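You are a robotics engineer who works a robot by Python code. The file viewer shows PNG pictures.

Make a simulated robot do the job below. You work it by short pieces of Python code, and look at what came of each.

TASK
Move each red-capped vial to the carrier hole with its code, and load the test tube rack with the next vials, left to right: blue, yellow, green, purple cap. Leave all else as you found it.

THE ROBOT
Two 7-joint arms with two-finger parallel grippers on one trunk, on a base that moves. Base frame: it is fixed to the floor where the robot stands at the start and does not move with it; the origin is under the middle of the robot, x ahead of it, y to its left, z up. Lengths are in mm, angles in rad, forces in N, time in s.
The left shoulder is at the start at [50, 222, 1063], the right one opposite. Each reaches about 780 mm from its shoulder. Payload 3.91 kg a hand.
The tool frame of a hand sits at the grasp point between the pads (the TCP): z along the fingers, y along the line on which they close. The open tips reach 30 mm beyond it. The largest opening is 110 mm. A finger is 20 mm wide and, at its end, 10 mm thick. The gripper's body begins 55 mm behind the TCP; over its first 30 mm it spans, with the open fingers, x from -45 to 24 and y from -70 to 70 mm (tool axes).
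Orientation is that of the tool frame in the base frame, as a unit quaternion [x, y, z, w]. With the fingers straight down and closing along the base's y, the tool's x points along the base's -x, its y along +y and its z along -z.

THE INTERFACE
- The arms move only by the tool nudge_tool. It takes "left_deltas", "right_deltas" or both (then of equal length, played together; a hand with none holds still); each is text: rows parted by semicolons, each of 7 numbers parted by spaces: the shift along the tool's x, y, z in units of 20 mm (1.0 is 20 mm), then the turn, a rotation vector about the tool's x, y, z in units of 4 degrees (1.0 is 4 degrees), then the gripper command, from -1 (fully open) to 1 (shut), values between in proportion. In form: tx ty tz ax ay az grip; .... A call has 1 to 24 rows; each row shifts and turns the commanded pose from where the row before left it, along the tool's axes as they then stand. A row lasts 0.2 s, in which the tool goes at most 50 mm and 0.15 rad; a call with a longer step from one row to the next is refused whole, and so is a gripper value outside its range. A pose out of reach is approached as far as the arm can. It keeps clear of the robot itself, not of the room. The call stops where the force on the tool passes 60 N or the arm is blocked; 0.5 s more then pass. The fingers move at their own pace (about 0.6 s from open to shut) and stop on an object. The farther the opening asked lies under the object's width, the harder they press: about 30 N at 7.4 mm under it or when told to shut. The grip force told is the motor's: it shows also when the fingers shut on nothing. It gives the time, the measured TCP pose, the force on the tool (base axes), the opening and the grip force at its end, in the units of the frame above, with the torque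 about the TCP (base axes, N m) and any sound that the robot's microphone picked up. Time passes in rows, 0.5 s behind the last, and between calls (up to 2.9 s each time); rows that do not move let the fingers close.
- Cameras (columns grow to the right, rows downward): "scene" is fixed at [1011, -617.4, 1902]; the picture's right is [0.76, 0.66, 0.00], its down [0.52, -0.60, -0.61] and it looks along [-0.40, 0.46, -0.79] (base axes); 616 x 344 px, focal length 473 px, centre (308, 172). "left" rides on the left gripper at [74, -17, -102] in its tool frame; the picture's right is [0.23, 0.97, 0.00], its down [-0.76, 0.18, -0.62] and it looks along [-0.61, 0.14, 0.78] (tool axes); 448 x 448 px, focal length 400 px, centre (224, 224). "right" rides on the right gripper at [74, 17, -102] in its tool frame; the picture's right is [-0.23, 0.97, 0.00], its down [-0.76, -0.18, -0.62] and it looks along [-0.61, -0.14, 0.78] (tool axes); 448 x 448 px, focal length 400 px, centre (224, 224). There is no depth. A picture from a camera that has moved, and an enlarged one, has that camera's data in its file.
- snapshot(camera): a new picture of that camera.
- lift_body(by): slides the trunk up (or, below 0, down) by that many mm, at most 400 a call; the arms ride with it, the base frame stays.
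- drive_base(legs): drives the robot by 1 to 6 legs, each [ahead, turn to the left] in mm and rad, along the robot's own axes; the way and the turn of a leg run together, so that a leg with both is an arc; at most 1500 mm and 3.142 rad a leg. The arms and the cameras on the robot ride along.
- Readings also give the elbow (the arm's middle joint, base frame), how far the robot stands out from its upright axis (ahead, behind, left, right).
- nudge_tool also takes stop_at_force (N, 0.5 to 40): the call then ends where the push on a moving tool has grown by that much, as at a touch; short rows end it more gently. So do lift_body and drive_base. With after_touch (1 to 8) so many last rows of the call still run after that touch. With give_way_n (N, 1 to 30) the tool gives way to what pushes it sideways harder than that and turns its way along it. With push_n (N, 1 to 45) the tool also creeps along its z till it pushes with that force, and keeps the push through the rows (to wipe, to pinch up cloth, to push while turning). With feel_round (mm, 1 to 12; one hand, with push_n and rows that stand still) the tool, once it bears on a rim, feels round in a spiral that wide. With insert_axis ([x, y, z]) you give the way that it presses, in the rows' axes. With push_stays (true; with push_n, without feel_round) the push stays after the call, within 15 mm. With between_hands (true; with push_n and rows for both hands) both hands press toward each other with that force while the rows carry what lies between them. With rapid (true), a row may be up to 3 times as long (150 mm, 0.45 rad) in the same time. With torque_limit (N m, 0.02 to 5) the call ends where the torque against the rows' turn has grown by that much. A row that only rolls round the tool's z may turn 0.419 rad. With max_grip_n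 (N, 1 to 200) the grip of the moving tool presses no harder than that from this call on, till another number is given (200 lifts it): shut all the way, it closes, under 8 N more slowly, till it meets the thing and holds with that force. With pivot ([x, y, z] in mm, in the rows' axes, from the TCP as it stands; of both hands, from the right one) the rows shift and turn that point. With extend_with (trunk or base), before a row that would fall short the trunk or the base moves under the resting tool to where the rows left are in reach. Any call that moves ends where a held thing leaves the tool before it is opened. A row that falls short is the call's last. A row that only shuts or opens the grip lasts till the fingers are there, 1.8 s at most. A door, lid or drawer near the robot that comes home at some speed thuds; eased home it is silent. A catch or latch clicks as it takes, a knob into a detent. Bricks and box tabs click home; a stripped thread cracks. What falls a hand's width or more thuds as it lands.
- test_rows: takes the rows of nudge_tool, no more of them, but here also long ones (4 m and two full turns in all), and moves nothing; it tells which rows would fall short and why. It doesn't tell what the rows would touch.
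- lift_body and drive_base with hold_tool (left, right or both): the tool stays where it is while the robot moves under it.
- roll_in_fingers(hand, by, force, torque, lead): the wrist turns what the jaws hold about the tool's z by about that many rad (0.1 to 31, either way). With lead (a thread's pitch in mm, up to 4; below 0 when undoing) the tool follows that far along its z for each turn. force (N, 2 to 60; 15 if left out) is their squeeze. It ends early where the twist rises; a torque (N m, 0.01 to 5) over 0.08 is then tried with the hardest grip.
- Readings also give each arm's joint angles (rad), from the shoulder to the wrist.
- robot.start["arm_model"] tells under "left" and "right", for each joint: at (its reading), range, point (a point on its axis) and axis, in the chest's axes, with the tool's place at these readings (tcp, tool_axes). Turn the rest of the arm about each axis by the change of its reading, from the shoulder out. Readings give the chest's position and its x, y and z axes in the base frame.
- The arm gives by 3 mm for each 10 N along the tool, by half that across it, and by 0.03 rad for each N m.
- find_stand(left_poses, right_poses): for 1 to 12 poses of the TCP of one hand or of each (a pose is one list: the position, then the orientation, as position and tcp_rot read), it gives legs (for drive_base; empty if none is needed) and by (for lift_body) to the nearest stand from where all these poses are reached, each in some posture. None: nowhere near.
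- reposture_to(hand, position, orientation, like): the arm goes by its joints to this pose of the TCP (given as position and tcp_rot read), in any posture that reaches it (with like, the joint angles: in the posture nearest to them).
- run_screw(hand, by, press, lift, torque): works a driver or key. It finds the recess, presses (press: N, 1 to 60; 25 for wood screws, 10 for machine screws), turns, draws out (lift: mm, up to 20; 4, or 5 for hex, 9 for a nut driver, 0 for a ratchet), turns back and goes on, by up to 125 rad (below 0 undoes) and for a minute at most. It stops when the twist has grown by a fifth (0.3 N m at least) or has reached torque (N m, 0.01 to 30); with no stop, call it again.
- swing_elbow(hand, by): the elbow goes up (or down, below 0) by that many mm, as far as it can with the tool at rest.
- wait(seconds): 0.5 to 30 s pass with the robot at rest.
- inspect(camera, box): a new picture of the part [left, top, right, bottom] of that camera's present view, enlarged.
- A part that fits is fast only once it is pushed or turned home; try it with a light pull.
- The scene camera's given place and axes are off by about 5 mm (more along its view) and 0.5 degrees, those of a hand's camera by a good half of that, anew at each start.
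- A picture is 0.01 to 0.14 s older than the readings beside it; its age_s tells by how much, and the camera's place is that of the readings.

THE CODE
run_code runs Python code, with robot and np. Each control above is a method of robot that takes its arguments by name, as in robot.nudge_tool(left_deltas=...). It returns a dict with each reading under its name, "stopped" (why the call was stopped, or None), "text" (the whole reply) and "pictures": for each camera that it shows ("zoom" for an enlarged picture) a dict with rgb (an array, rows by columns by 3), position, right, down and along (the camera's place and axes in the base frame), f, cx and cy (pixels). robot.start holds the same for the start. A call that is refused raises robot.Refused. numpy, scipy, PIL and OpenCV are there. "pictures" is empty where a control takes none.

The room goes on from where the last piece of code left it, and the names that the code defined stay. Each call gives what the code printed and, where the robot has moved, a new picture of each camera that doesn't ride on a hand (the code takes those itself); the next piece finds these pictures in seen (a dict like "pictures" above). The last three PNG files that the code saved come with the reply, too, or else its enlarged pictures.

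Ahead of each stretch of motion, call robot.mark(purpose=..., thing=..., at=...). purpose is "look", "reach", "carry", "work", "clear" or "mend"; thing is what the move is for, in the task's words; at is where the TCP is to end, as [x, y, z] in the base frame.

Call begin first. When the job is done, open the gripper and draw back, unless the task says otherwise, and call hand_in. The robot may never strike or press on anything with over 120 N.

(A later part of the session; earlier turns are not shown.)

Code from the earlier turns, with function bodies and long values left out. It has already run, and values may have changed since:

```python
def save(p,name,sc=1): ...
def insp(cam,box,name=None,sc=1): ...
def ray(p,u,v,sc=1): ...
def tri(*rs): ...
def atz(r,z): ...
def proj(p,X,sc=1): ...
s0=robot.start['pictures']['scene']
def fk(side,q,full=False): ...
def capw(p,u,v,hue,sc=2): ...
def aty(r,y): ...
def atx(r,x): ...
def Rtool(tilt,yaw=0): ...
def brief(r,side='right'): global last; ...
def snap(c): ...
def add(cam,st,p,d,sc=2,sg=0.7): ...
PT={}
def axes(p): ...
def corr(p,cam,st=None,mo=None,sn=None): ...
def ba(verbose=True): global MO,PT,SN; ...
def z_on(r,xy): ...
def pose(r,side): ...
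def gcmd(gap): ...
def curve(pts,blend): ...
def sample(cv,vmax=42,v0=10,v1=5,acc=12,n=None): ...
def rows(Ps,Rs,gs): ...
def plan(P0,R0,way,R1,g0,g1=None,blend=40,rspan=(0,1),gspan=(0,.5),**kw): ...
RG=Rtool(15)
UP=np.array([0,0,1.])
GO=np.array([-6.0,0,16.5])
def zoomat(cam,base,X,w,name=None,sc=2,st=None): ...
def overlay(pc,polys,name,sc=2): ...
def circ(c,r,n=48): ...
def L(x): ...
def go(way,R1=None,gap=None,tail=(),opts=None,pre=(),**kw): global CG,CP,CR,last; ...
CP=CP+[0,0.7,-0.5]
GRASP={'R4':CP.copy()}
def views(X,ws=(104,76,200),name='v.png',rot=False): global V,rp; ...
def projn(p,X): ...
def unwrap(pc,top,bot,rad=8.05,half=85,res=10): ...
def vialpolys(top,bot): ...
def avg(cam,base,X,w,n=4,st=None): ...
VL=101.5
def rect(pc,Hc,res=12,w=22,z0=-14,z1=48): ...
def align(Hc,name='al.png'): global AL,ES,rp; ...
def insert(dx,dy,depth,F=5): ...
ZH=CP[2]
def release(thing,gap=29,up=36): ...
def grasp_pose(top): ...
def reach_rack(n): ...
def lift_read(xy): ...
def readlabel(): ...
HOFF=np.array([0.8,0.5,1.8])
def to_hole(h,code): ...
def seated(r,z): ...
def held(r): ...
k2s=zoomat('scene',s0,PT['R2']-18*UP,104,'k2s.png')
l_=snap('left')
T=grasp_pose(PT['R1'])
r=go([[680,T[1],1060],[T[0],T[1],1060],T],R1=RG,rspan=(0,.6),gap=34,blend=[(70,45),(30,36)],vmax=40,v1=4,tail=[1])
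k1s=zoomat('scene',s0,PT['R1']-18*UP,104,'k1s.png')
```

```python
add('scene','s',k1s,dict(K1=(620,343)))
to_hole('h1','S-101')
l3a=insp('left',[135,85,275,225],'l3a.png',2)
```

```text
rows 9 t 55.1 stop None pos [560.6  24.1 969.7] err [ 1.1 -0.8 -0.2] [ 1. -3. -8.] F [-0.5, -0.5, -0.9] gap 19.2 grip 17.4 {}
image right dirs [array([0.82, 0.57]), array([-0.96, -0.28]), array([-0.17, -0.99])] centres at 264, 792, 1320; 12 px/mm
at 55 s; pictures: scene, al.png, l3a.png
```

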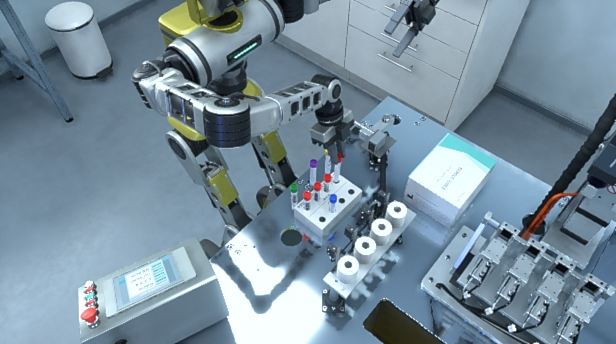

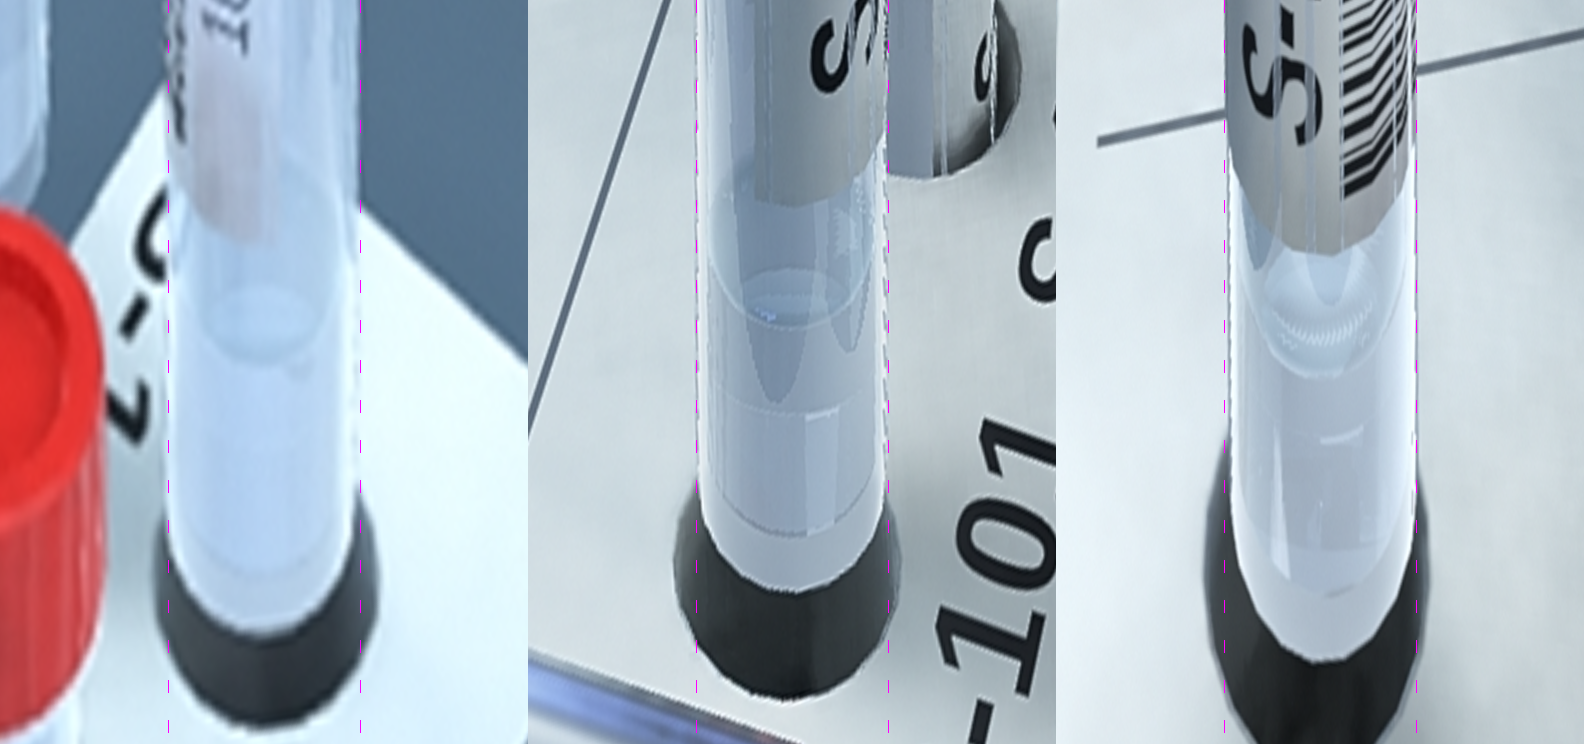

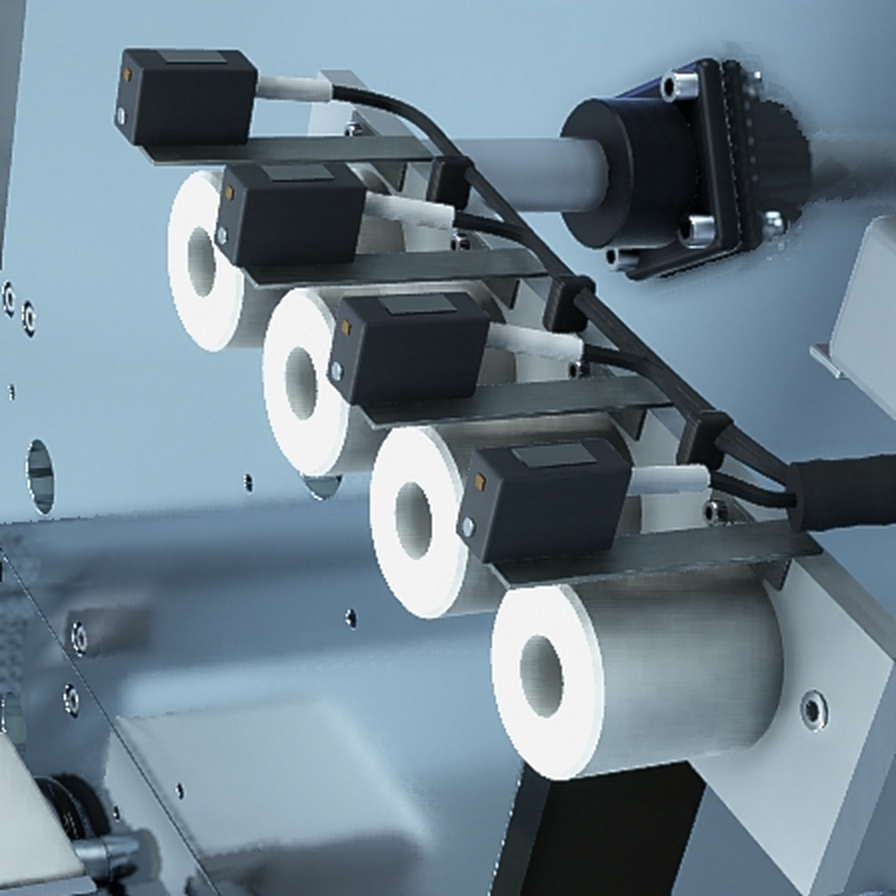

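```python
r=insert(0.25,0.4,47.7)
views(CP-GO-40*UP,name='v0.png');print(seated(r,ZH))
add('left','l3',l3a,dict(K1=(541,676),K2=(413,521),K3=(301,384),K4=(201,262),rs1=(815,711),se1=(469,527),se2=(337,370),se3=(222,235),se4=(121,117)))
ba(False)
for n in ('K1','K2','K3','K4','R1','R2','R3','R4','Y','P','G','B','h1','h4'): print(n,PT[n].round(1))
print(GRASP)
```

```text
rows 11 t 57.5 stop None pos [561.5  25.2 923.2] err [ 1.8 -0.1  1. ] [ 1. -3. -8.] F [-0.2, -0.3, 4.3] gap 19.2 grip 17.5 {}
True
rms 0.38 bad []
K1 [778.5 -20.  970.4]
K2 [779.  -82.6 970.3]
K3 [ 779.3 -145.1  970.3]
K4 [ 779.4 -207.6  970.3]
R1 [778.2 -20.2 988.1]
R2 [778.7 -82.7 988.1]
R3 [ 779.1 -145.2  988.2]
R4 [ 779.5 -207.6  988.1]
Y [508.4  60.8 902.7]
P [503.1   1.1 902.7]
G [518.7 -95.2 902.7]
B [618.4 -55.8 907.1]
h1 [566.2  25.4 846.1]
h4 [563.3 -94.3 846.1]
{'R4': array([ 773.74383596, -207.91398082, 1003.9774643 ]), 'R3': array([ 773.35189411, -145.82301886, 1003.96234976]), 'R2': array([ 772.93040182,  -83.36707293, 1003.94143274]), 'R1': array([ 772.33810482,  -20.79937068, 1003.97006809])}
at 58 s; pictures: scene, v0.png
```

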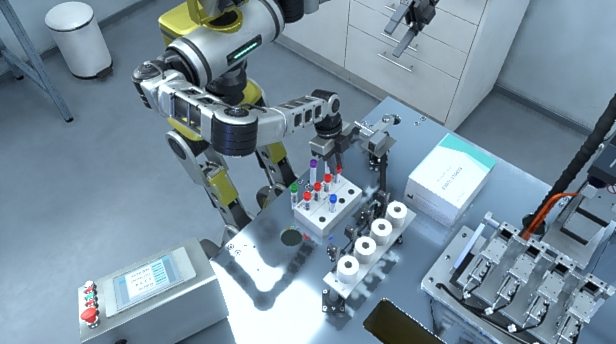

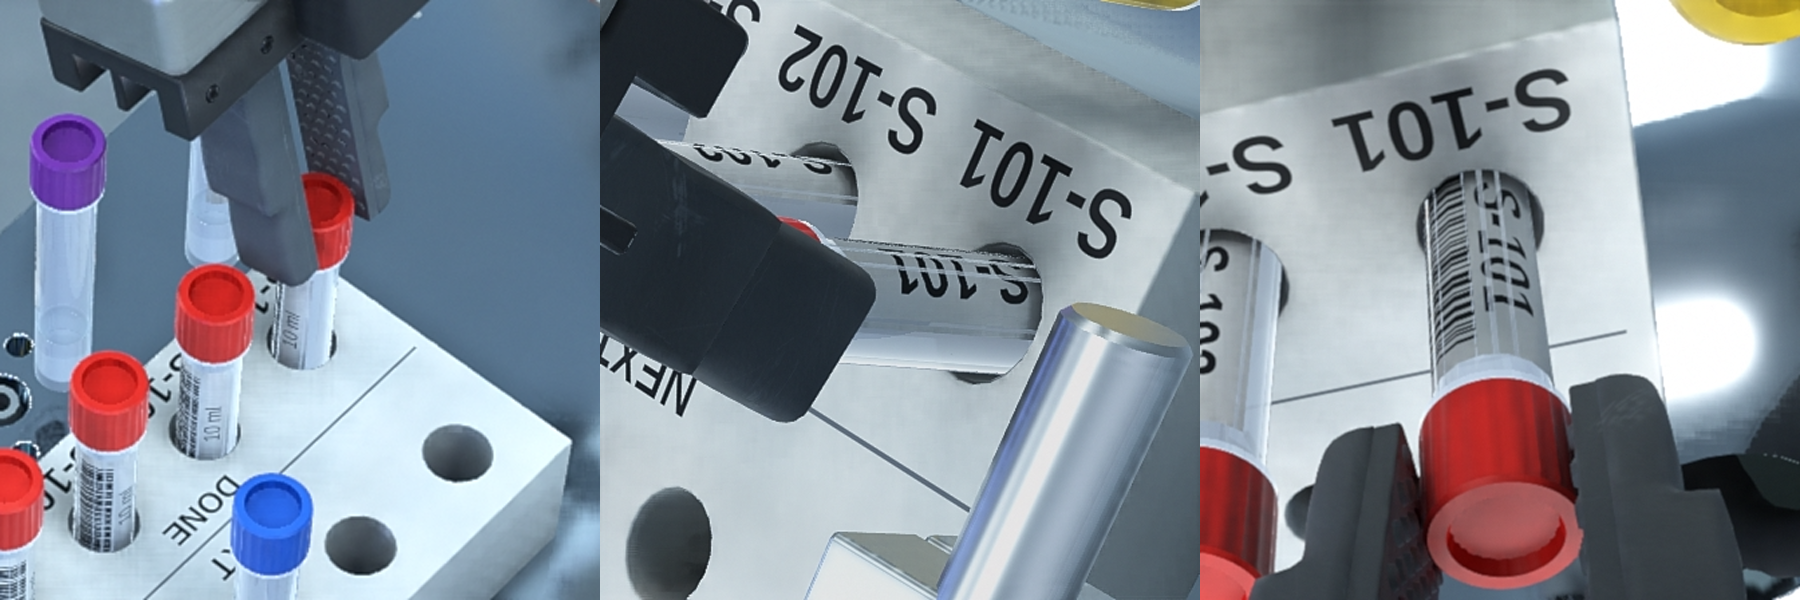

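```python
r=release('red-capped vial S-101',gap=28)
T=grasp_pose(PT['B']);robot.mark(purpose='reach',thing='blue-capped vial',at=L(T))
r=go([[T[0],T[1],CP[2]+4],T],gap=34,blend=[(25,20)],vmax=30,v1=3,tail=[1])
assert held(r)
def to_rack(k,thing,b0=150):
    Tg=PT[k]+(VL+8)*UP+GO-HOFF
    robot.mark(purpose='carry',thing=thing,at=L([Tg[0],Tg[1],1003]))
    dist=np.linalg.norm((Tg-CP)[:2]);b1=(692-CP[0])/(Tg[0]-CP[0])*dist
    r=go([[CP[0],CP[1],1130],[Tg[0],Tg[1],1130],Tg],blend=[(b0,b1),(22,22)],vmax=38,v0=6,v1=4,acc=9)
    align(PT[k])
HOFF=np.array([0.6,0.3,1.2])
to_rack('K1','blue-capped vial')
```

```text
rows 4 t 59.4 stop None pos [562.1  24.3 959.2] err [ 2.4 -1.   1. ] [ 1. -3. -8.] F [0.5, -0.2, -1.1] gap 28.3 grip 0.1 {}
rows 8 t 62.2 stop None pos [614.  -57.9 921.2] err [ 1.9 -1.4 -1.9] [-3. -3. -6.] F [-0.2, 0.4, 0.3] gap 19.0 grip 17.0 {}
rows 14 t 65.2 stop None pos [ 773.4  -21.6 1095.2] err [ 1.5 -1.3  0. ] [-3. -3. -6.] F [-0.5, -0.5, -1.2] gap 19.0 grip 17.3 {}
image right dirs [array([0.93, 0.36]), array([-0.77, -0.64]), array([-0.15, -0.99])] centres at 264, 792, 1320; 12 px/mm
at 65 s; pictures: scene, al.png
```

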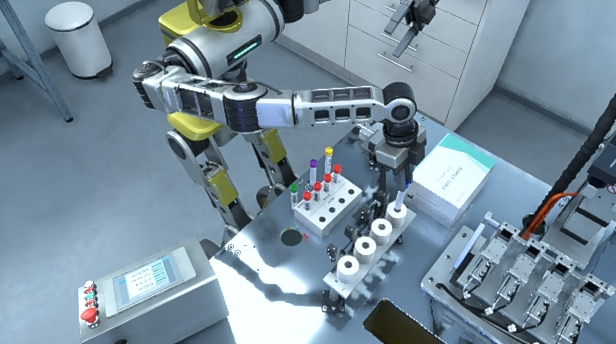

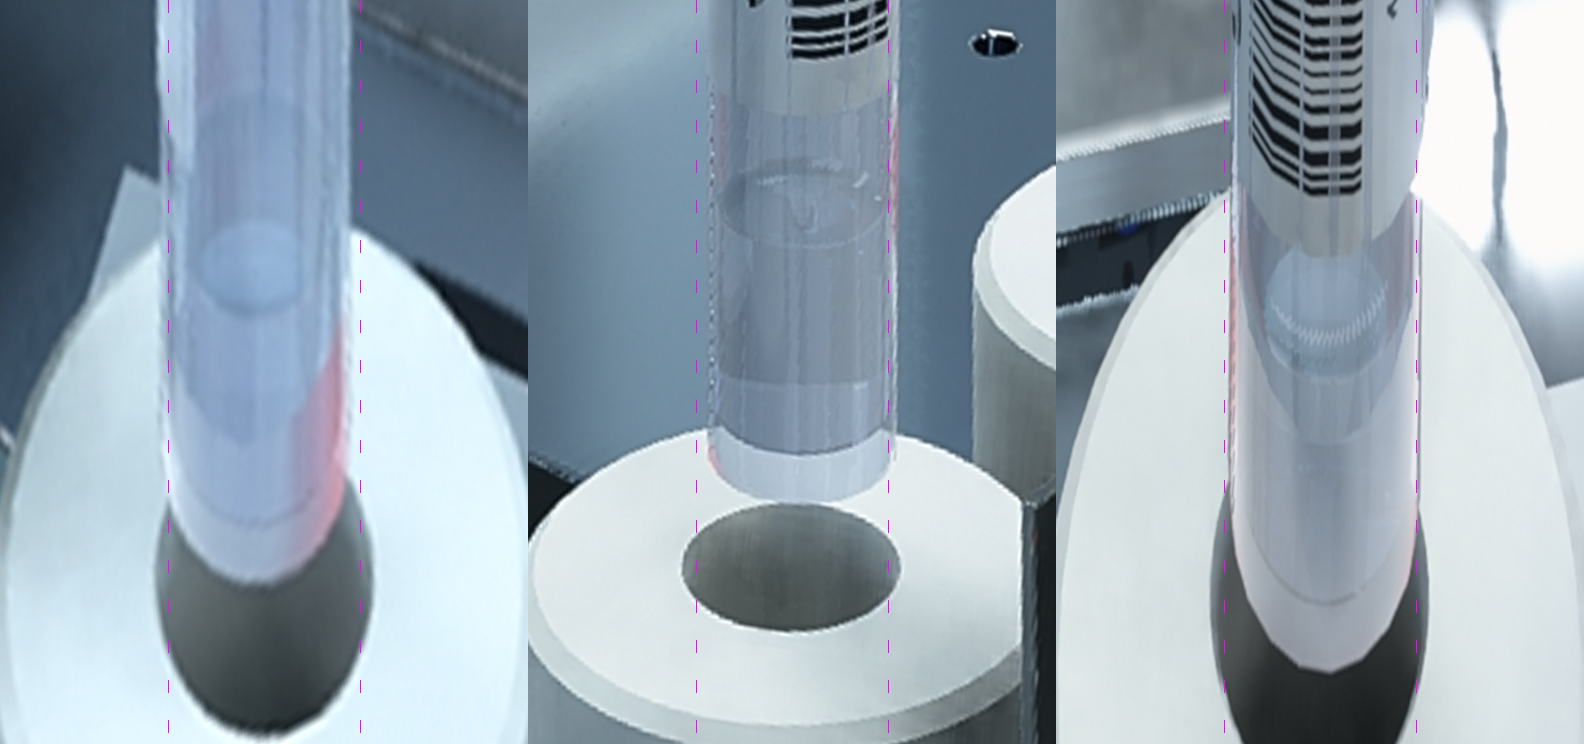

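```python
r=insert(0.75,0.4,93.0)
views(CP-GO-15*UP,name='v0.png')
```

```text
rows 20 t 69.5 stop None pos [ 772.4  -21.3 1002.8] err [-0.3 -1.4  0.6] [-3. -1. -6.] F [-0.3, 0.8, 0.5] gap 19.0 grip 17.5 {}
at 69 s; pictures: scene, v0.png
```

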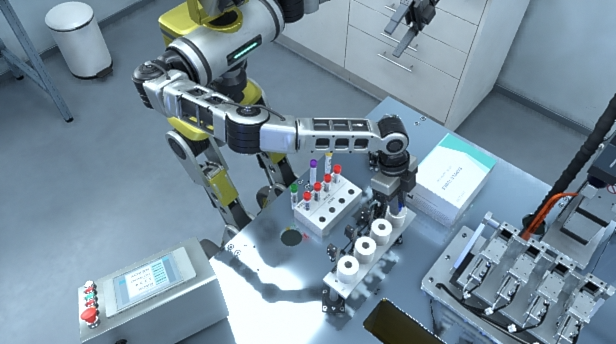

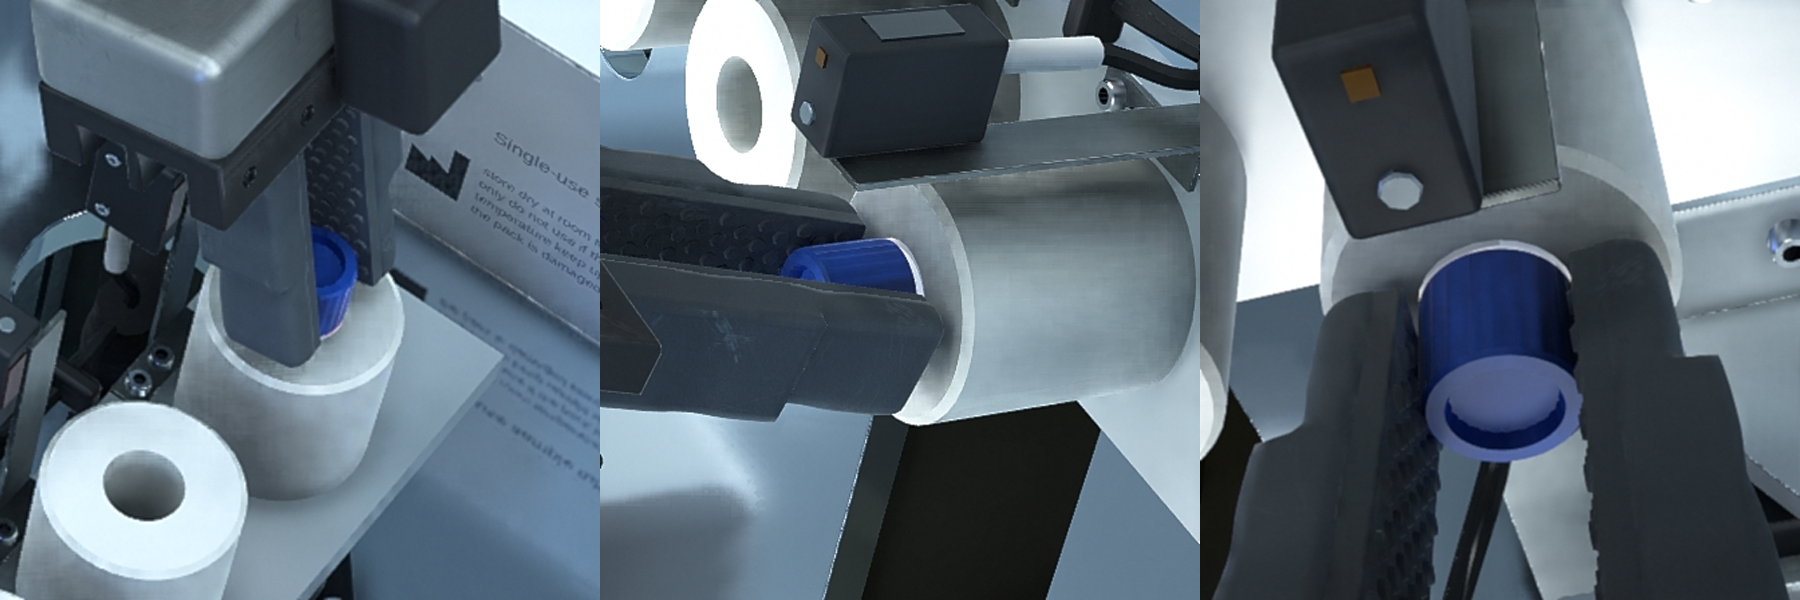

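```python
r=release('blue-capped vial',gap=34,up=42)
def reach_bench(n,thing,d=(-0.5,0.7,0.8)):
    T=grasp_pose(PT[n])+d;robot.mark(purpose='reach',thing=thing,at=L(T))
    return go([[T[0],T[1],1040],T],blend=[(90,85)],vmax=42,v1=3,tail=[1])
r=reach_bench('Y','yellow-capped vial')
print(held(r));views(CP-GO-45*UP,name='v0.png');sz=zoomat('scene',s0,PT['R2'],104,'sz.png')
```

```text
rows 4 t 71.0 stop None pos [ 771.5  -22.  1043.5] err [-1.2 -2.1 -0.7] [-3. -1. -6.] F [0.3, 0.6, -0.5] gap 34.1 grip 0.1 {}
rows 14 t 74.8 stop None pos [503.1  60.9 919.1] err [ 1.5  0.1 -0.4] [-1. -1. -6.] F [-0.4, -0.5, 0.0] gap 19.1 grip 18.0 {}
True
at 75 s; pictures: scene, v0.png, sz.png
```

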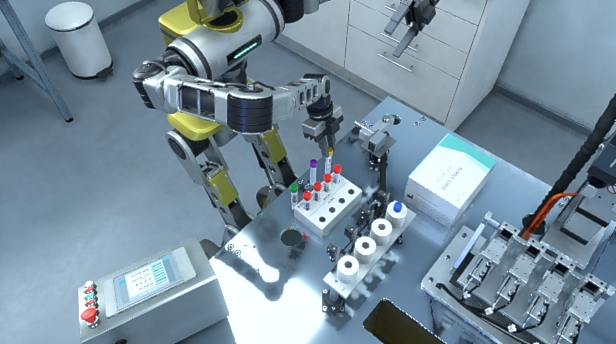

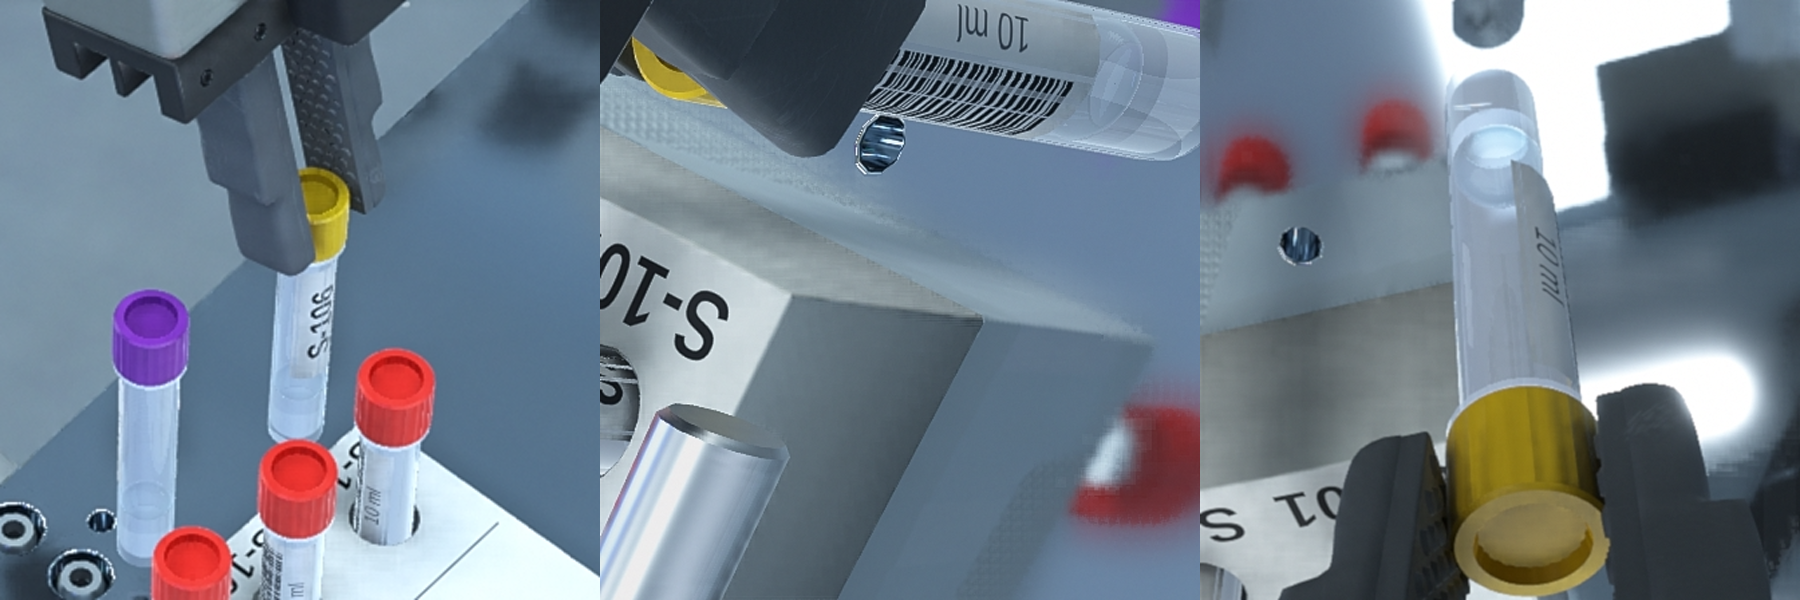

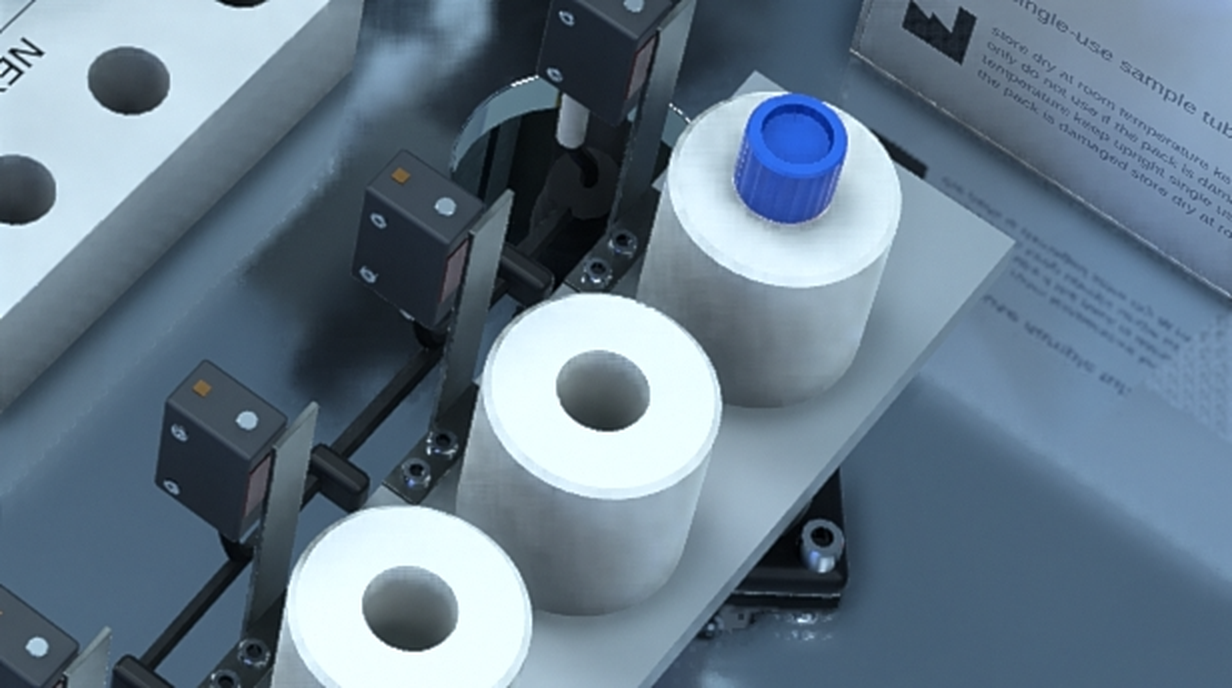

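```python
HOFF=np.array([0.4,-0.3,0.8])
to_rack('K2','yellow-capped vial')
```

```text
rows 18 t 78.9 stop None pos [ 773.5  -82.5 1095. ] err [ 0.9 -0.2 -0.5] [-1. -1. -8.] F [-0.2, -0.2, -0.4] gap 19.1 grip 18.4 {}
image right dirs [array([0.92, 0.4 ]), array([-0.82, -0.58]), array([-0.16, -0.99])] centres at 264, 792, 1320; 12 px/mm
at 79 s; pictures: scene, al.png
```

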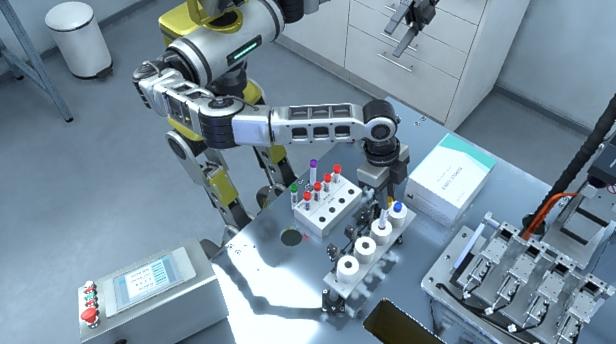

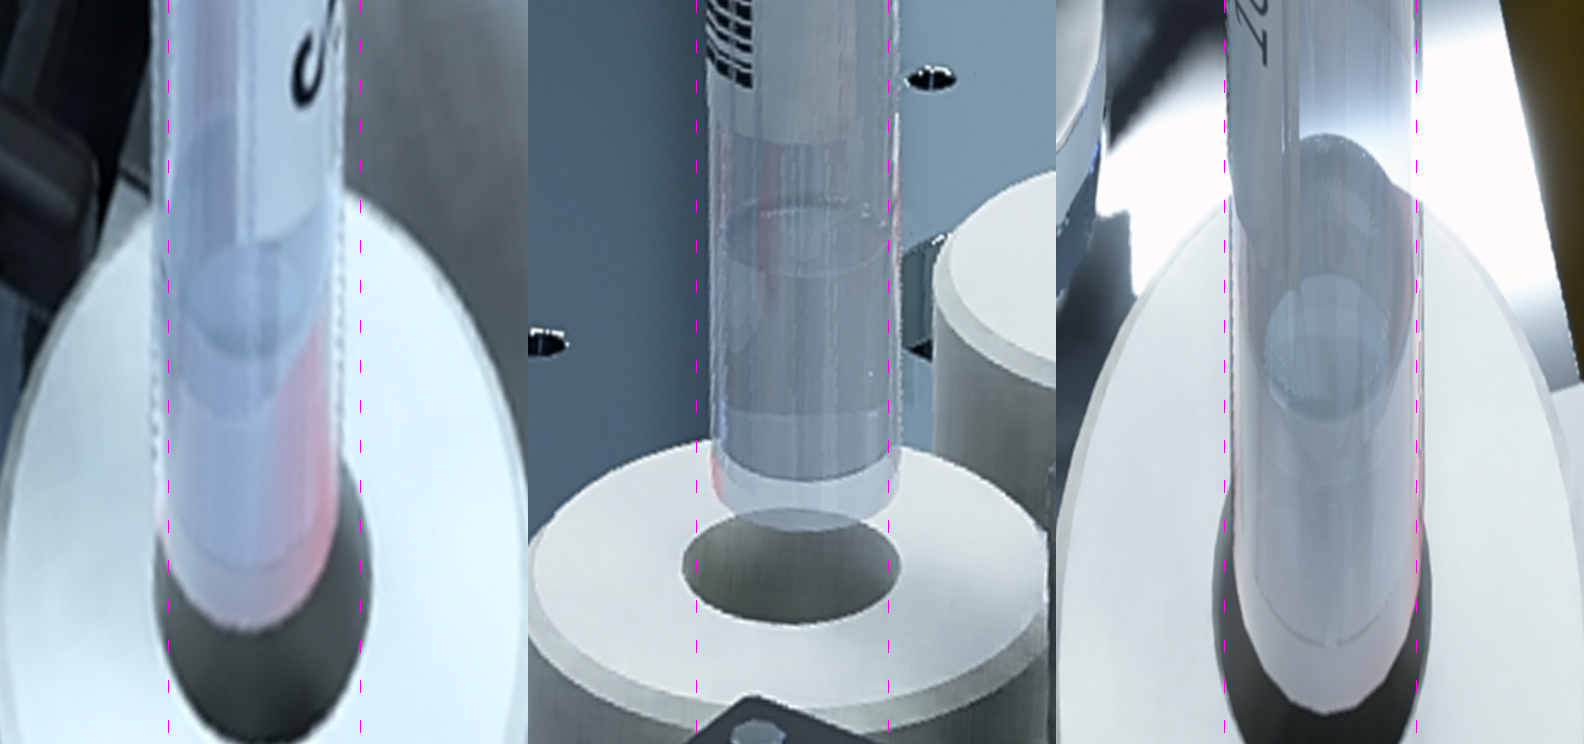

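```python
r=insert(1.45,0.35,90.6)
views(CP-GO-15*UP,name='v0.png')
```

```text
rows 20 t 83.2 stop None pos [ 774.8  -82.7 1004.8] err [ 0.7 -0.7 -0.1] [-1. -1. -8.] F [-0.8, 0.2, 0.9] gap 19.1 grip 18.7 {}
at 83 s; pictures: scene, v0.png
```

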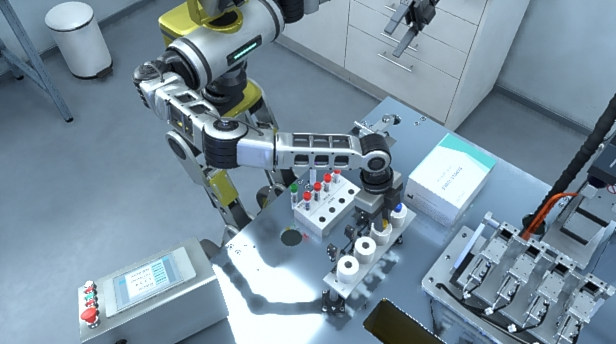

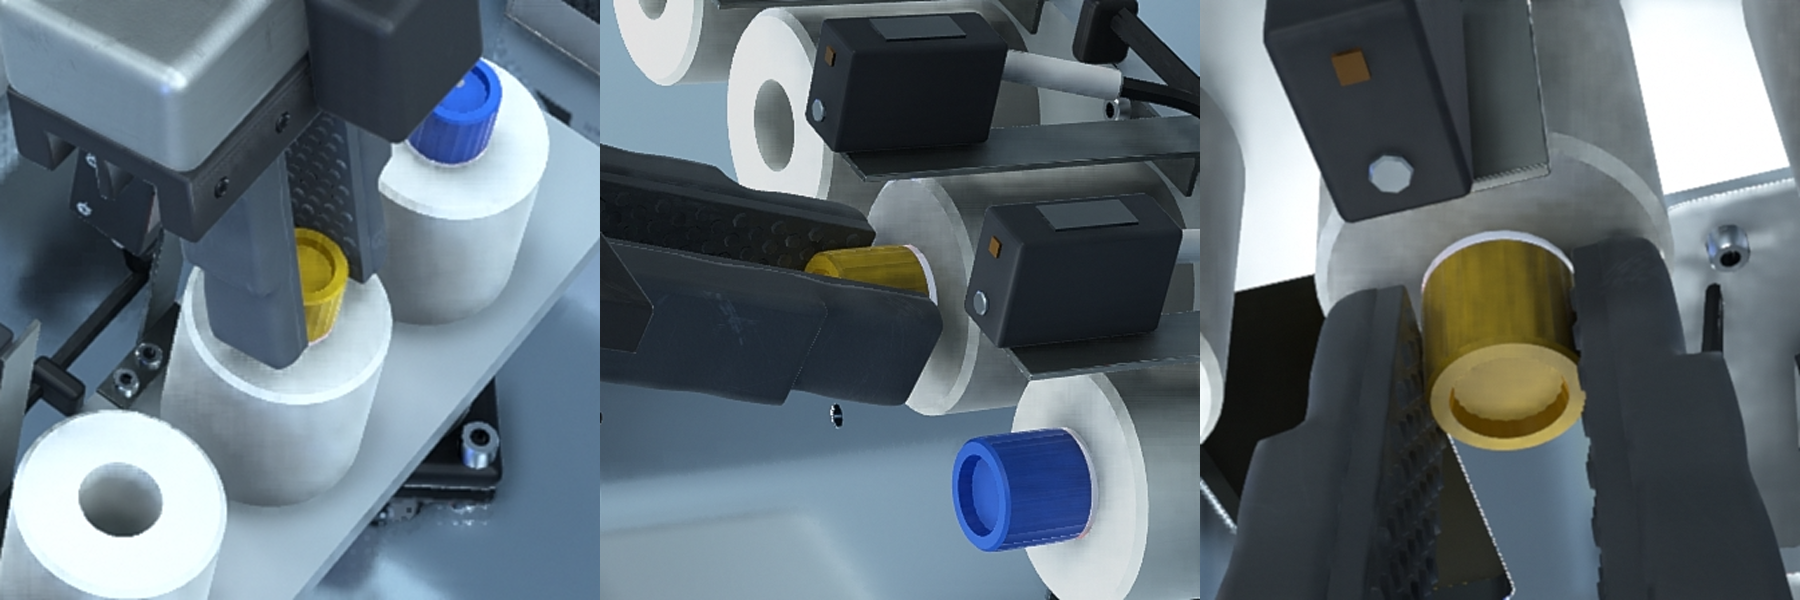

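```python
r=release('yellow-capped vial',gap=34,up=42)
r=reach_bench('G','green-capped vial',d=(-0.7,0.2,0.5))
assert held(r)
views(CP-GO-45*UP,name='v0.png')
HOFF=np.array([-0.5,-0.1,0.4])
to_rack('K3','green-capped vial',b0=125)
```

```text
rows 4 t 84.6 stop None pos [ 772.8  -83.3 1046.8] err [-1.3 -1.3 -0.1] [-1. -3. -8.] F [-1.0, 0.2, 0.3] gap 34.0 grip 0.0 {}
rows 13 t 88.5 stop None pos [511.6 -94.7 917.7] err [-0.1  1.  -1.5] [-1. -3. -8.] F [0.3, 0.8, 0.6] gap 19.1 grip 17.6 {}
rows 17 t 92.2 stop None pos [ 775.  -147.1 1094.2] err [ 1.2 -2.1 -1.7] [-1. -3. -8.] F [-0.1, -0.5, -0.4] gap 19.1 grip 18.0 {}
image right dirs [array([0.9 , 0.44]), array([-0.85, -0.53]), array([-0.17, -0.99])] centres at 264, 792, 1320; 12 px/mm
at 92 s; pictures: scene, v0.png, al.png
```

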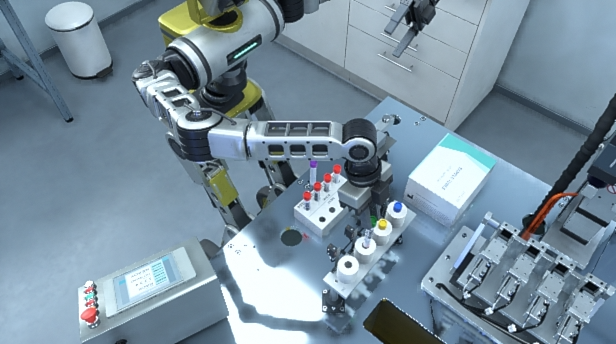

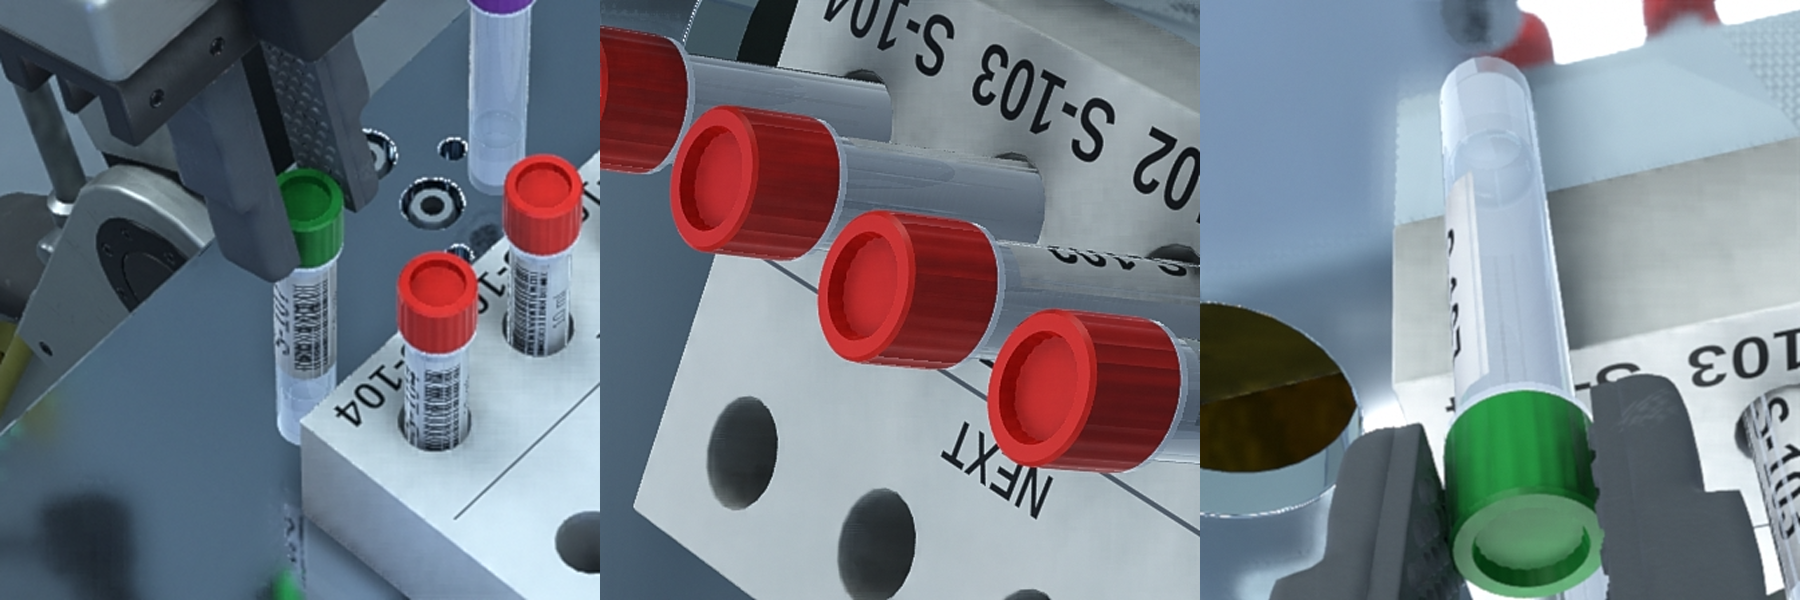

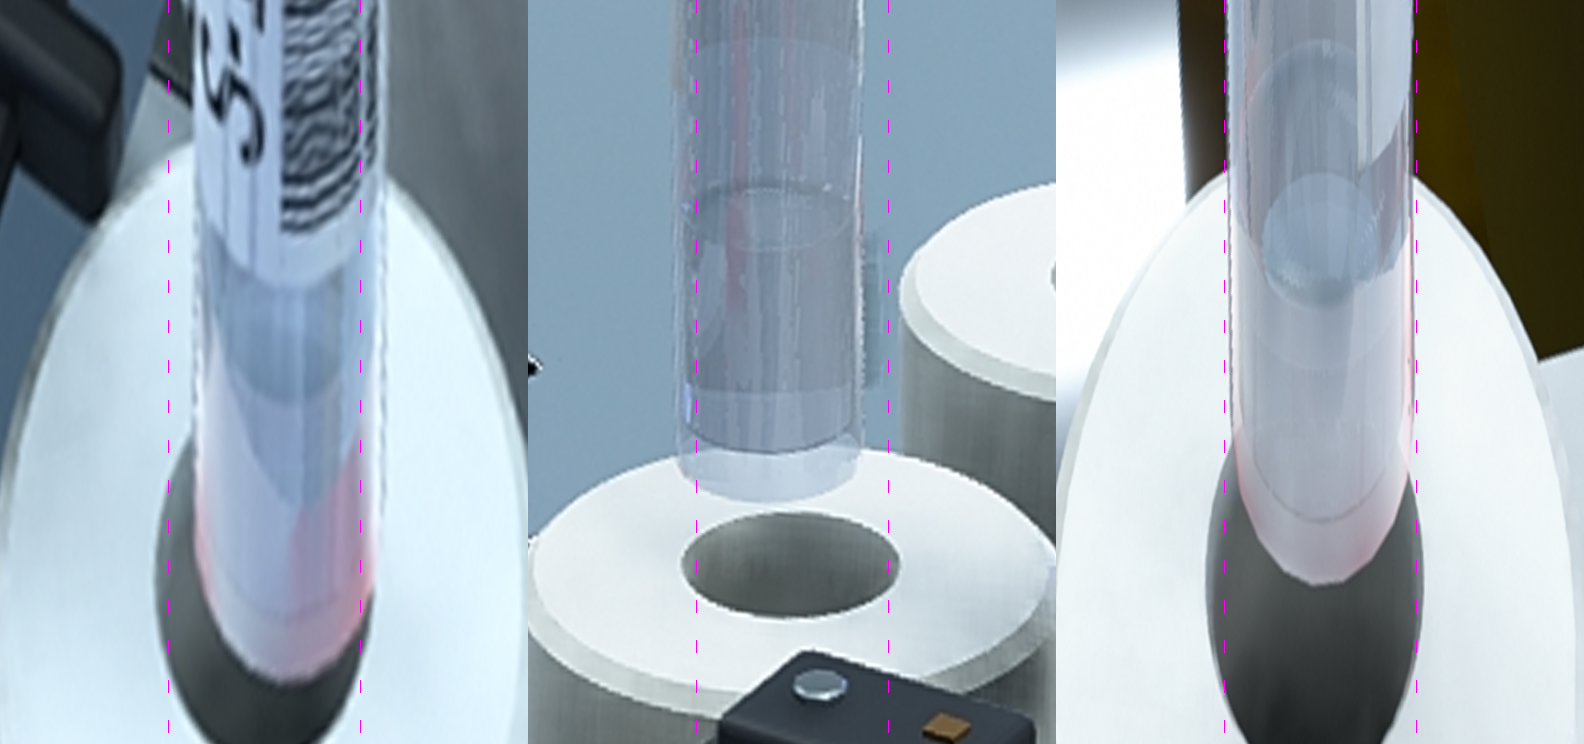

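```python
r=insert(-2.6,1.05,91.5)
views(CP-GO-15*UP,name='v0.png')
```

```text
rows 20 t 96.5 stop None pos [ 771.2 -146.5 1004.5] err [ 0.  -2.5  0.1] [-1. -3. -6.] F [0.2, -0.7, 0.6] gap 19.1 grip 17.8 {}
at 96 s; pictures: scene, v0.png
```

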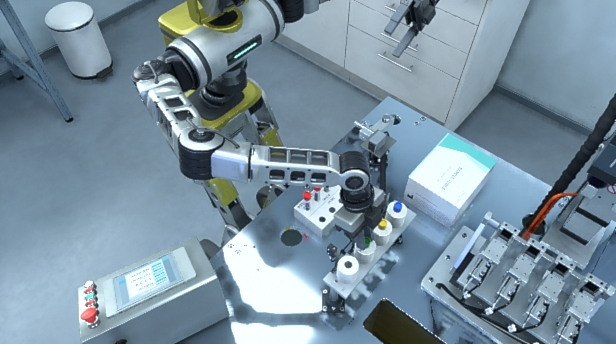

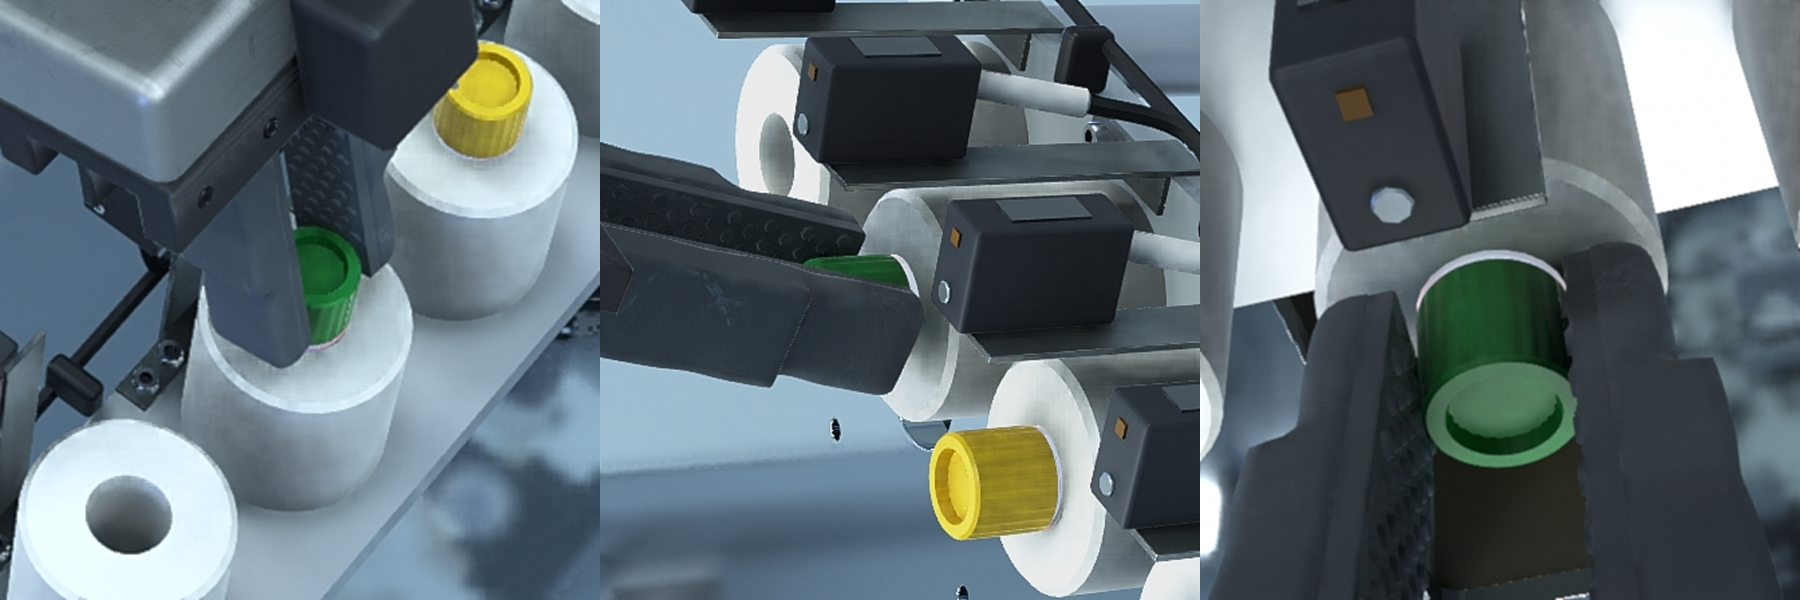

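```python
r=release('green-capped vial',gap=34,up=42)
r=reach_bench('P','purple-capped vial',d=(-0.3,0.4,0.7))
assert held(r)
views(CP-GO-45*UP,name='v0.png')
HOFF=np.array([-0.3,-1.0,0.2])
to_rack('K4','purple-capped vial',b0=135)
```

```text
rows 4 t 97.9 stop None pos [ 770.4 -145.8 1046.7] err [-0.8 -1.8  0.3] [-1. -3. -6.] F [0.2, 0.6, 0.4] gap 34.3 grip 0.0 {}
rows 15 t 102.2 stop None pos [ 4.967e+02 -7.000e-01  9.176e+02] err [ 0.2 -1.5 -1.8] [-1. -3. -6.] F [0.1, 0.3, 0.8] gap 18.9 grip 17.8 {}
rows 19 t 106.4 stop None pos [ 773.2 -208.2 1095.6] err [-0.5 -1.6 -0.5] [-3. -5. -6.] F [-0.4, 0.5, 0.2] gap 18.9 grip 17.7 {}
image right dirs [array([0.87, 0.49]), array([-0.88, -0.48]), array([-0.15, -0.99])] centres at 264, 792, 1320; 12 px/mm
at 106 s; pictures: scene, v0.png, al.png
```

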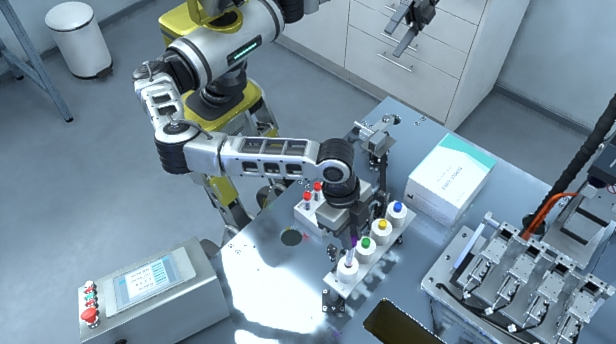

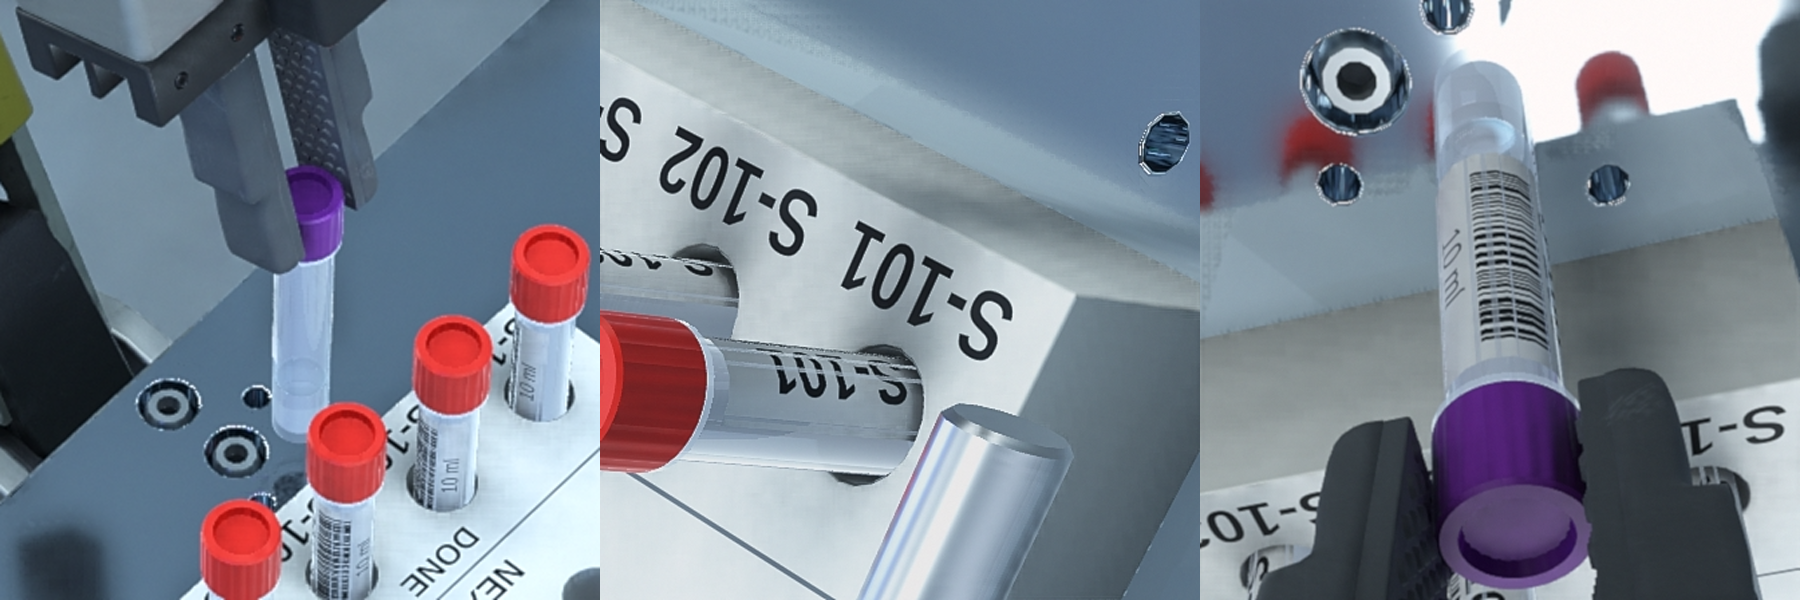

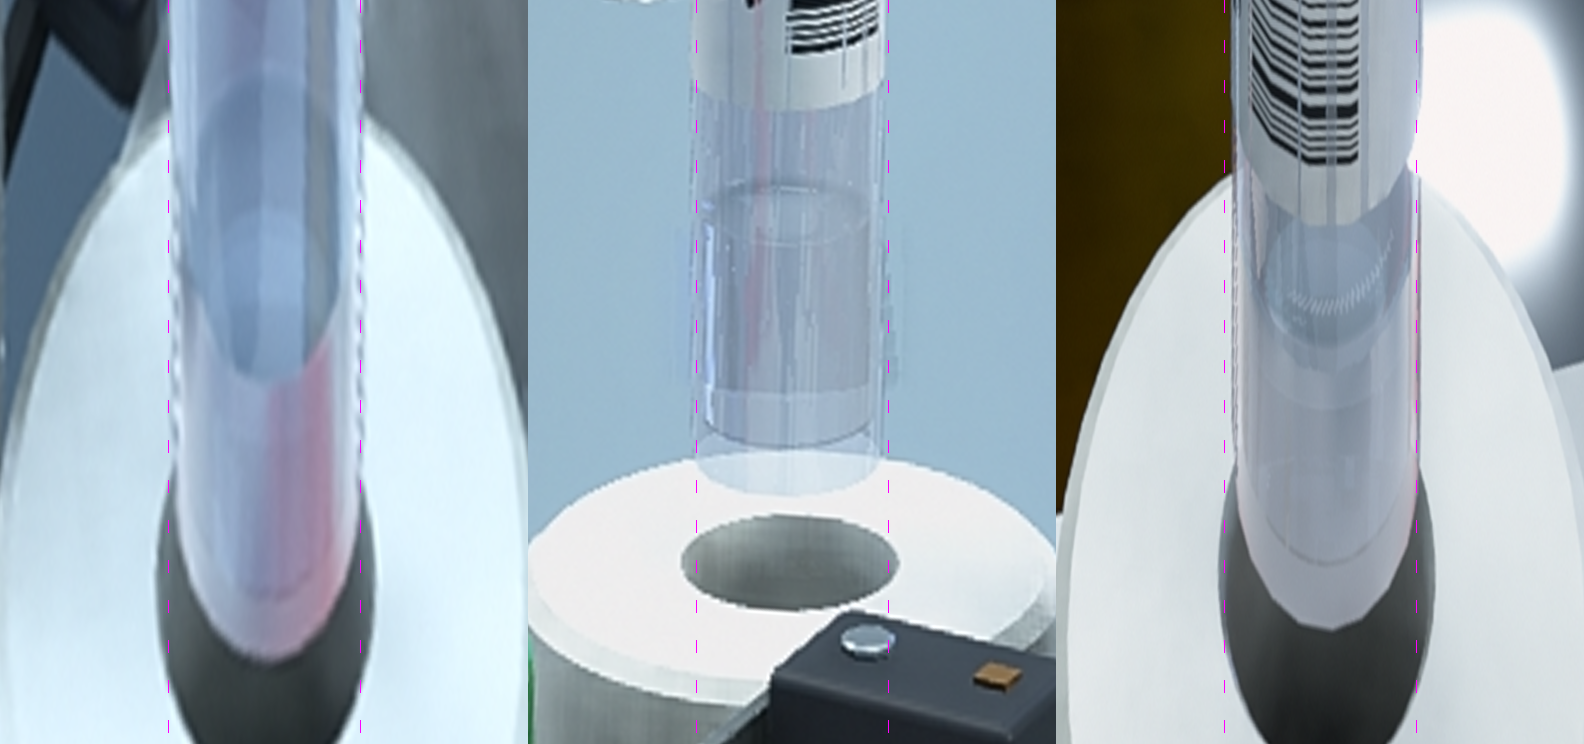

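```python
r=insert(-0.2,0.1,92.4)
views(CP-GO-15*UP,name='v0.png')
```

```text
rows 20 t 110.6 stop None pos [ 772.1 -207.9 1003.9] err [-1.4 -1.4  0.2] [-1. -3. -8.] F [0.7, 0.2, 0.1] gap 18.9 grip 18.3 {}
at 111 s; pictures: scene, v0.png
```

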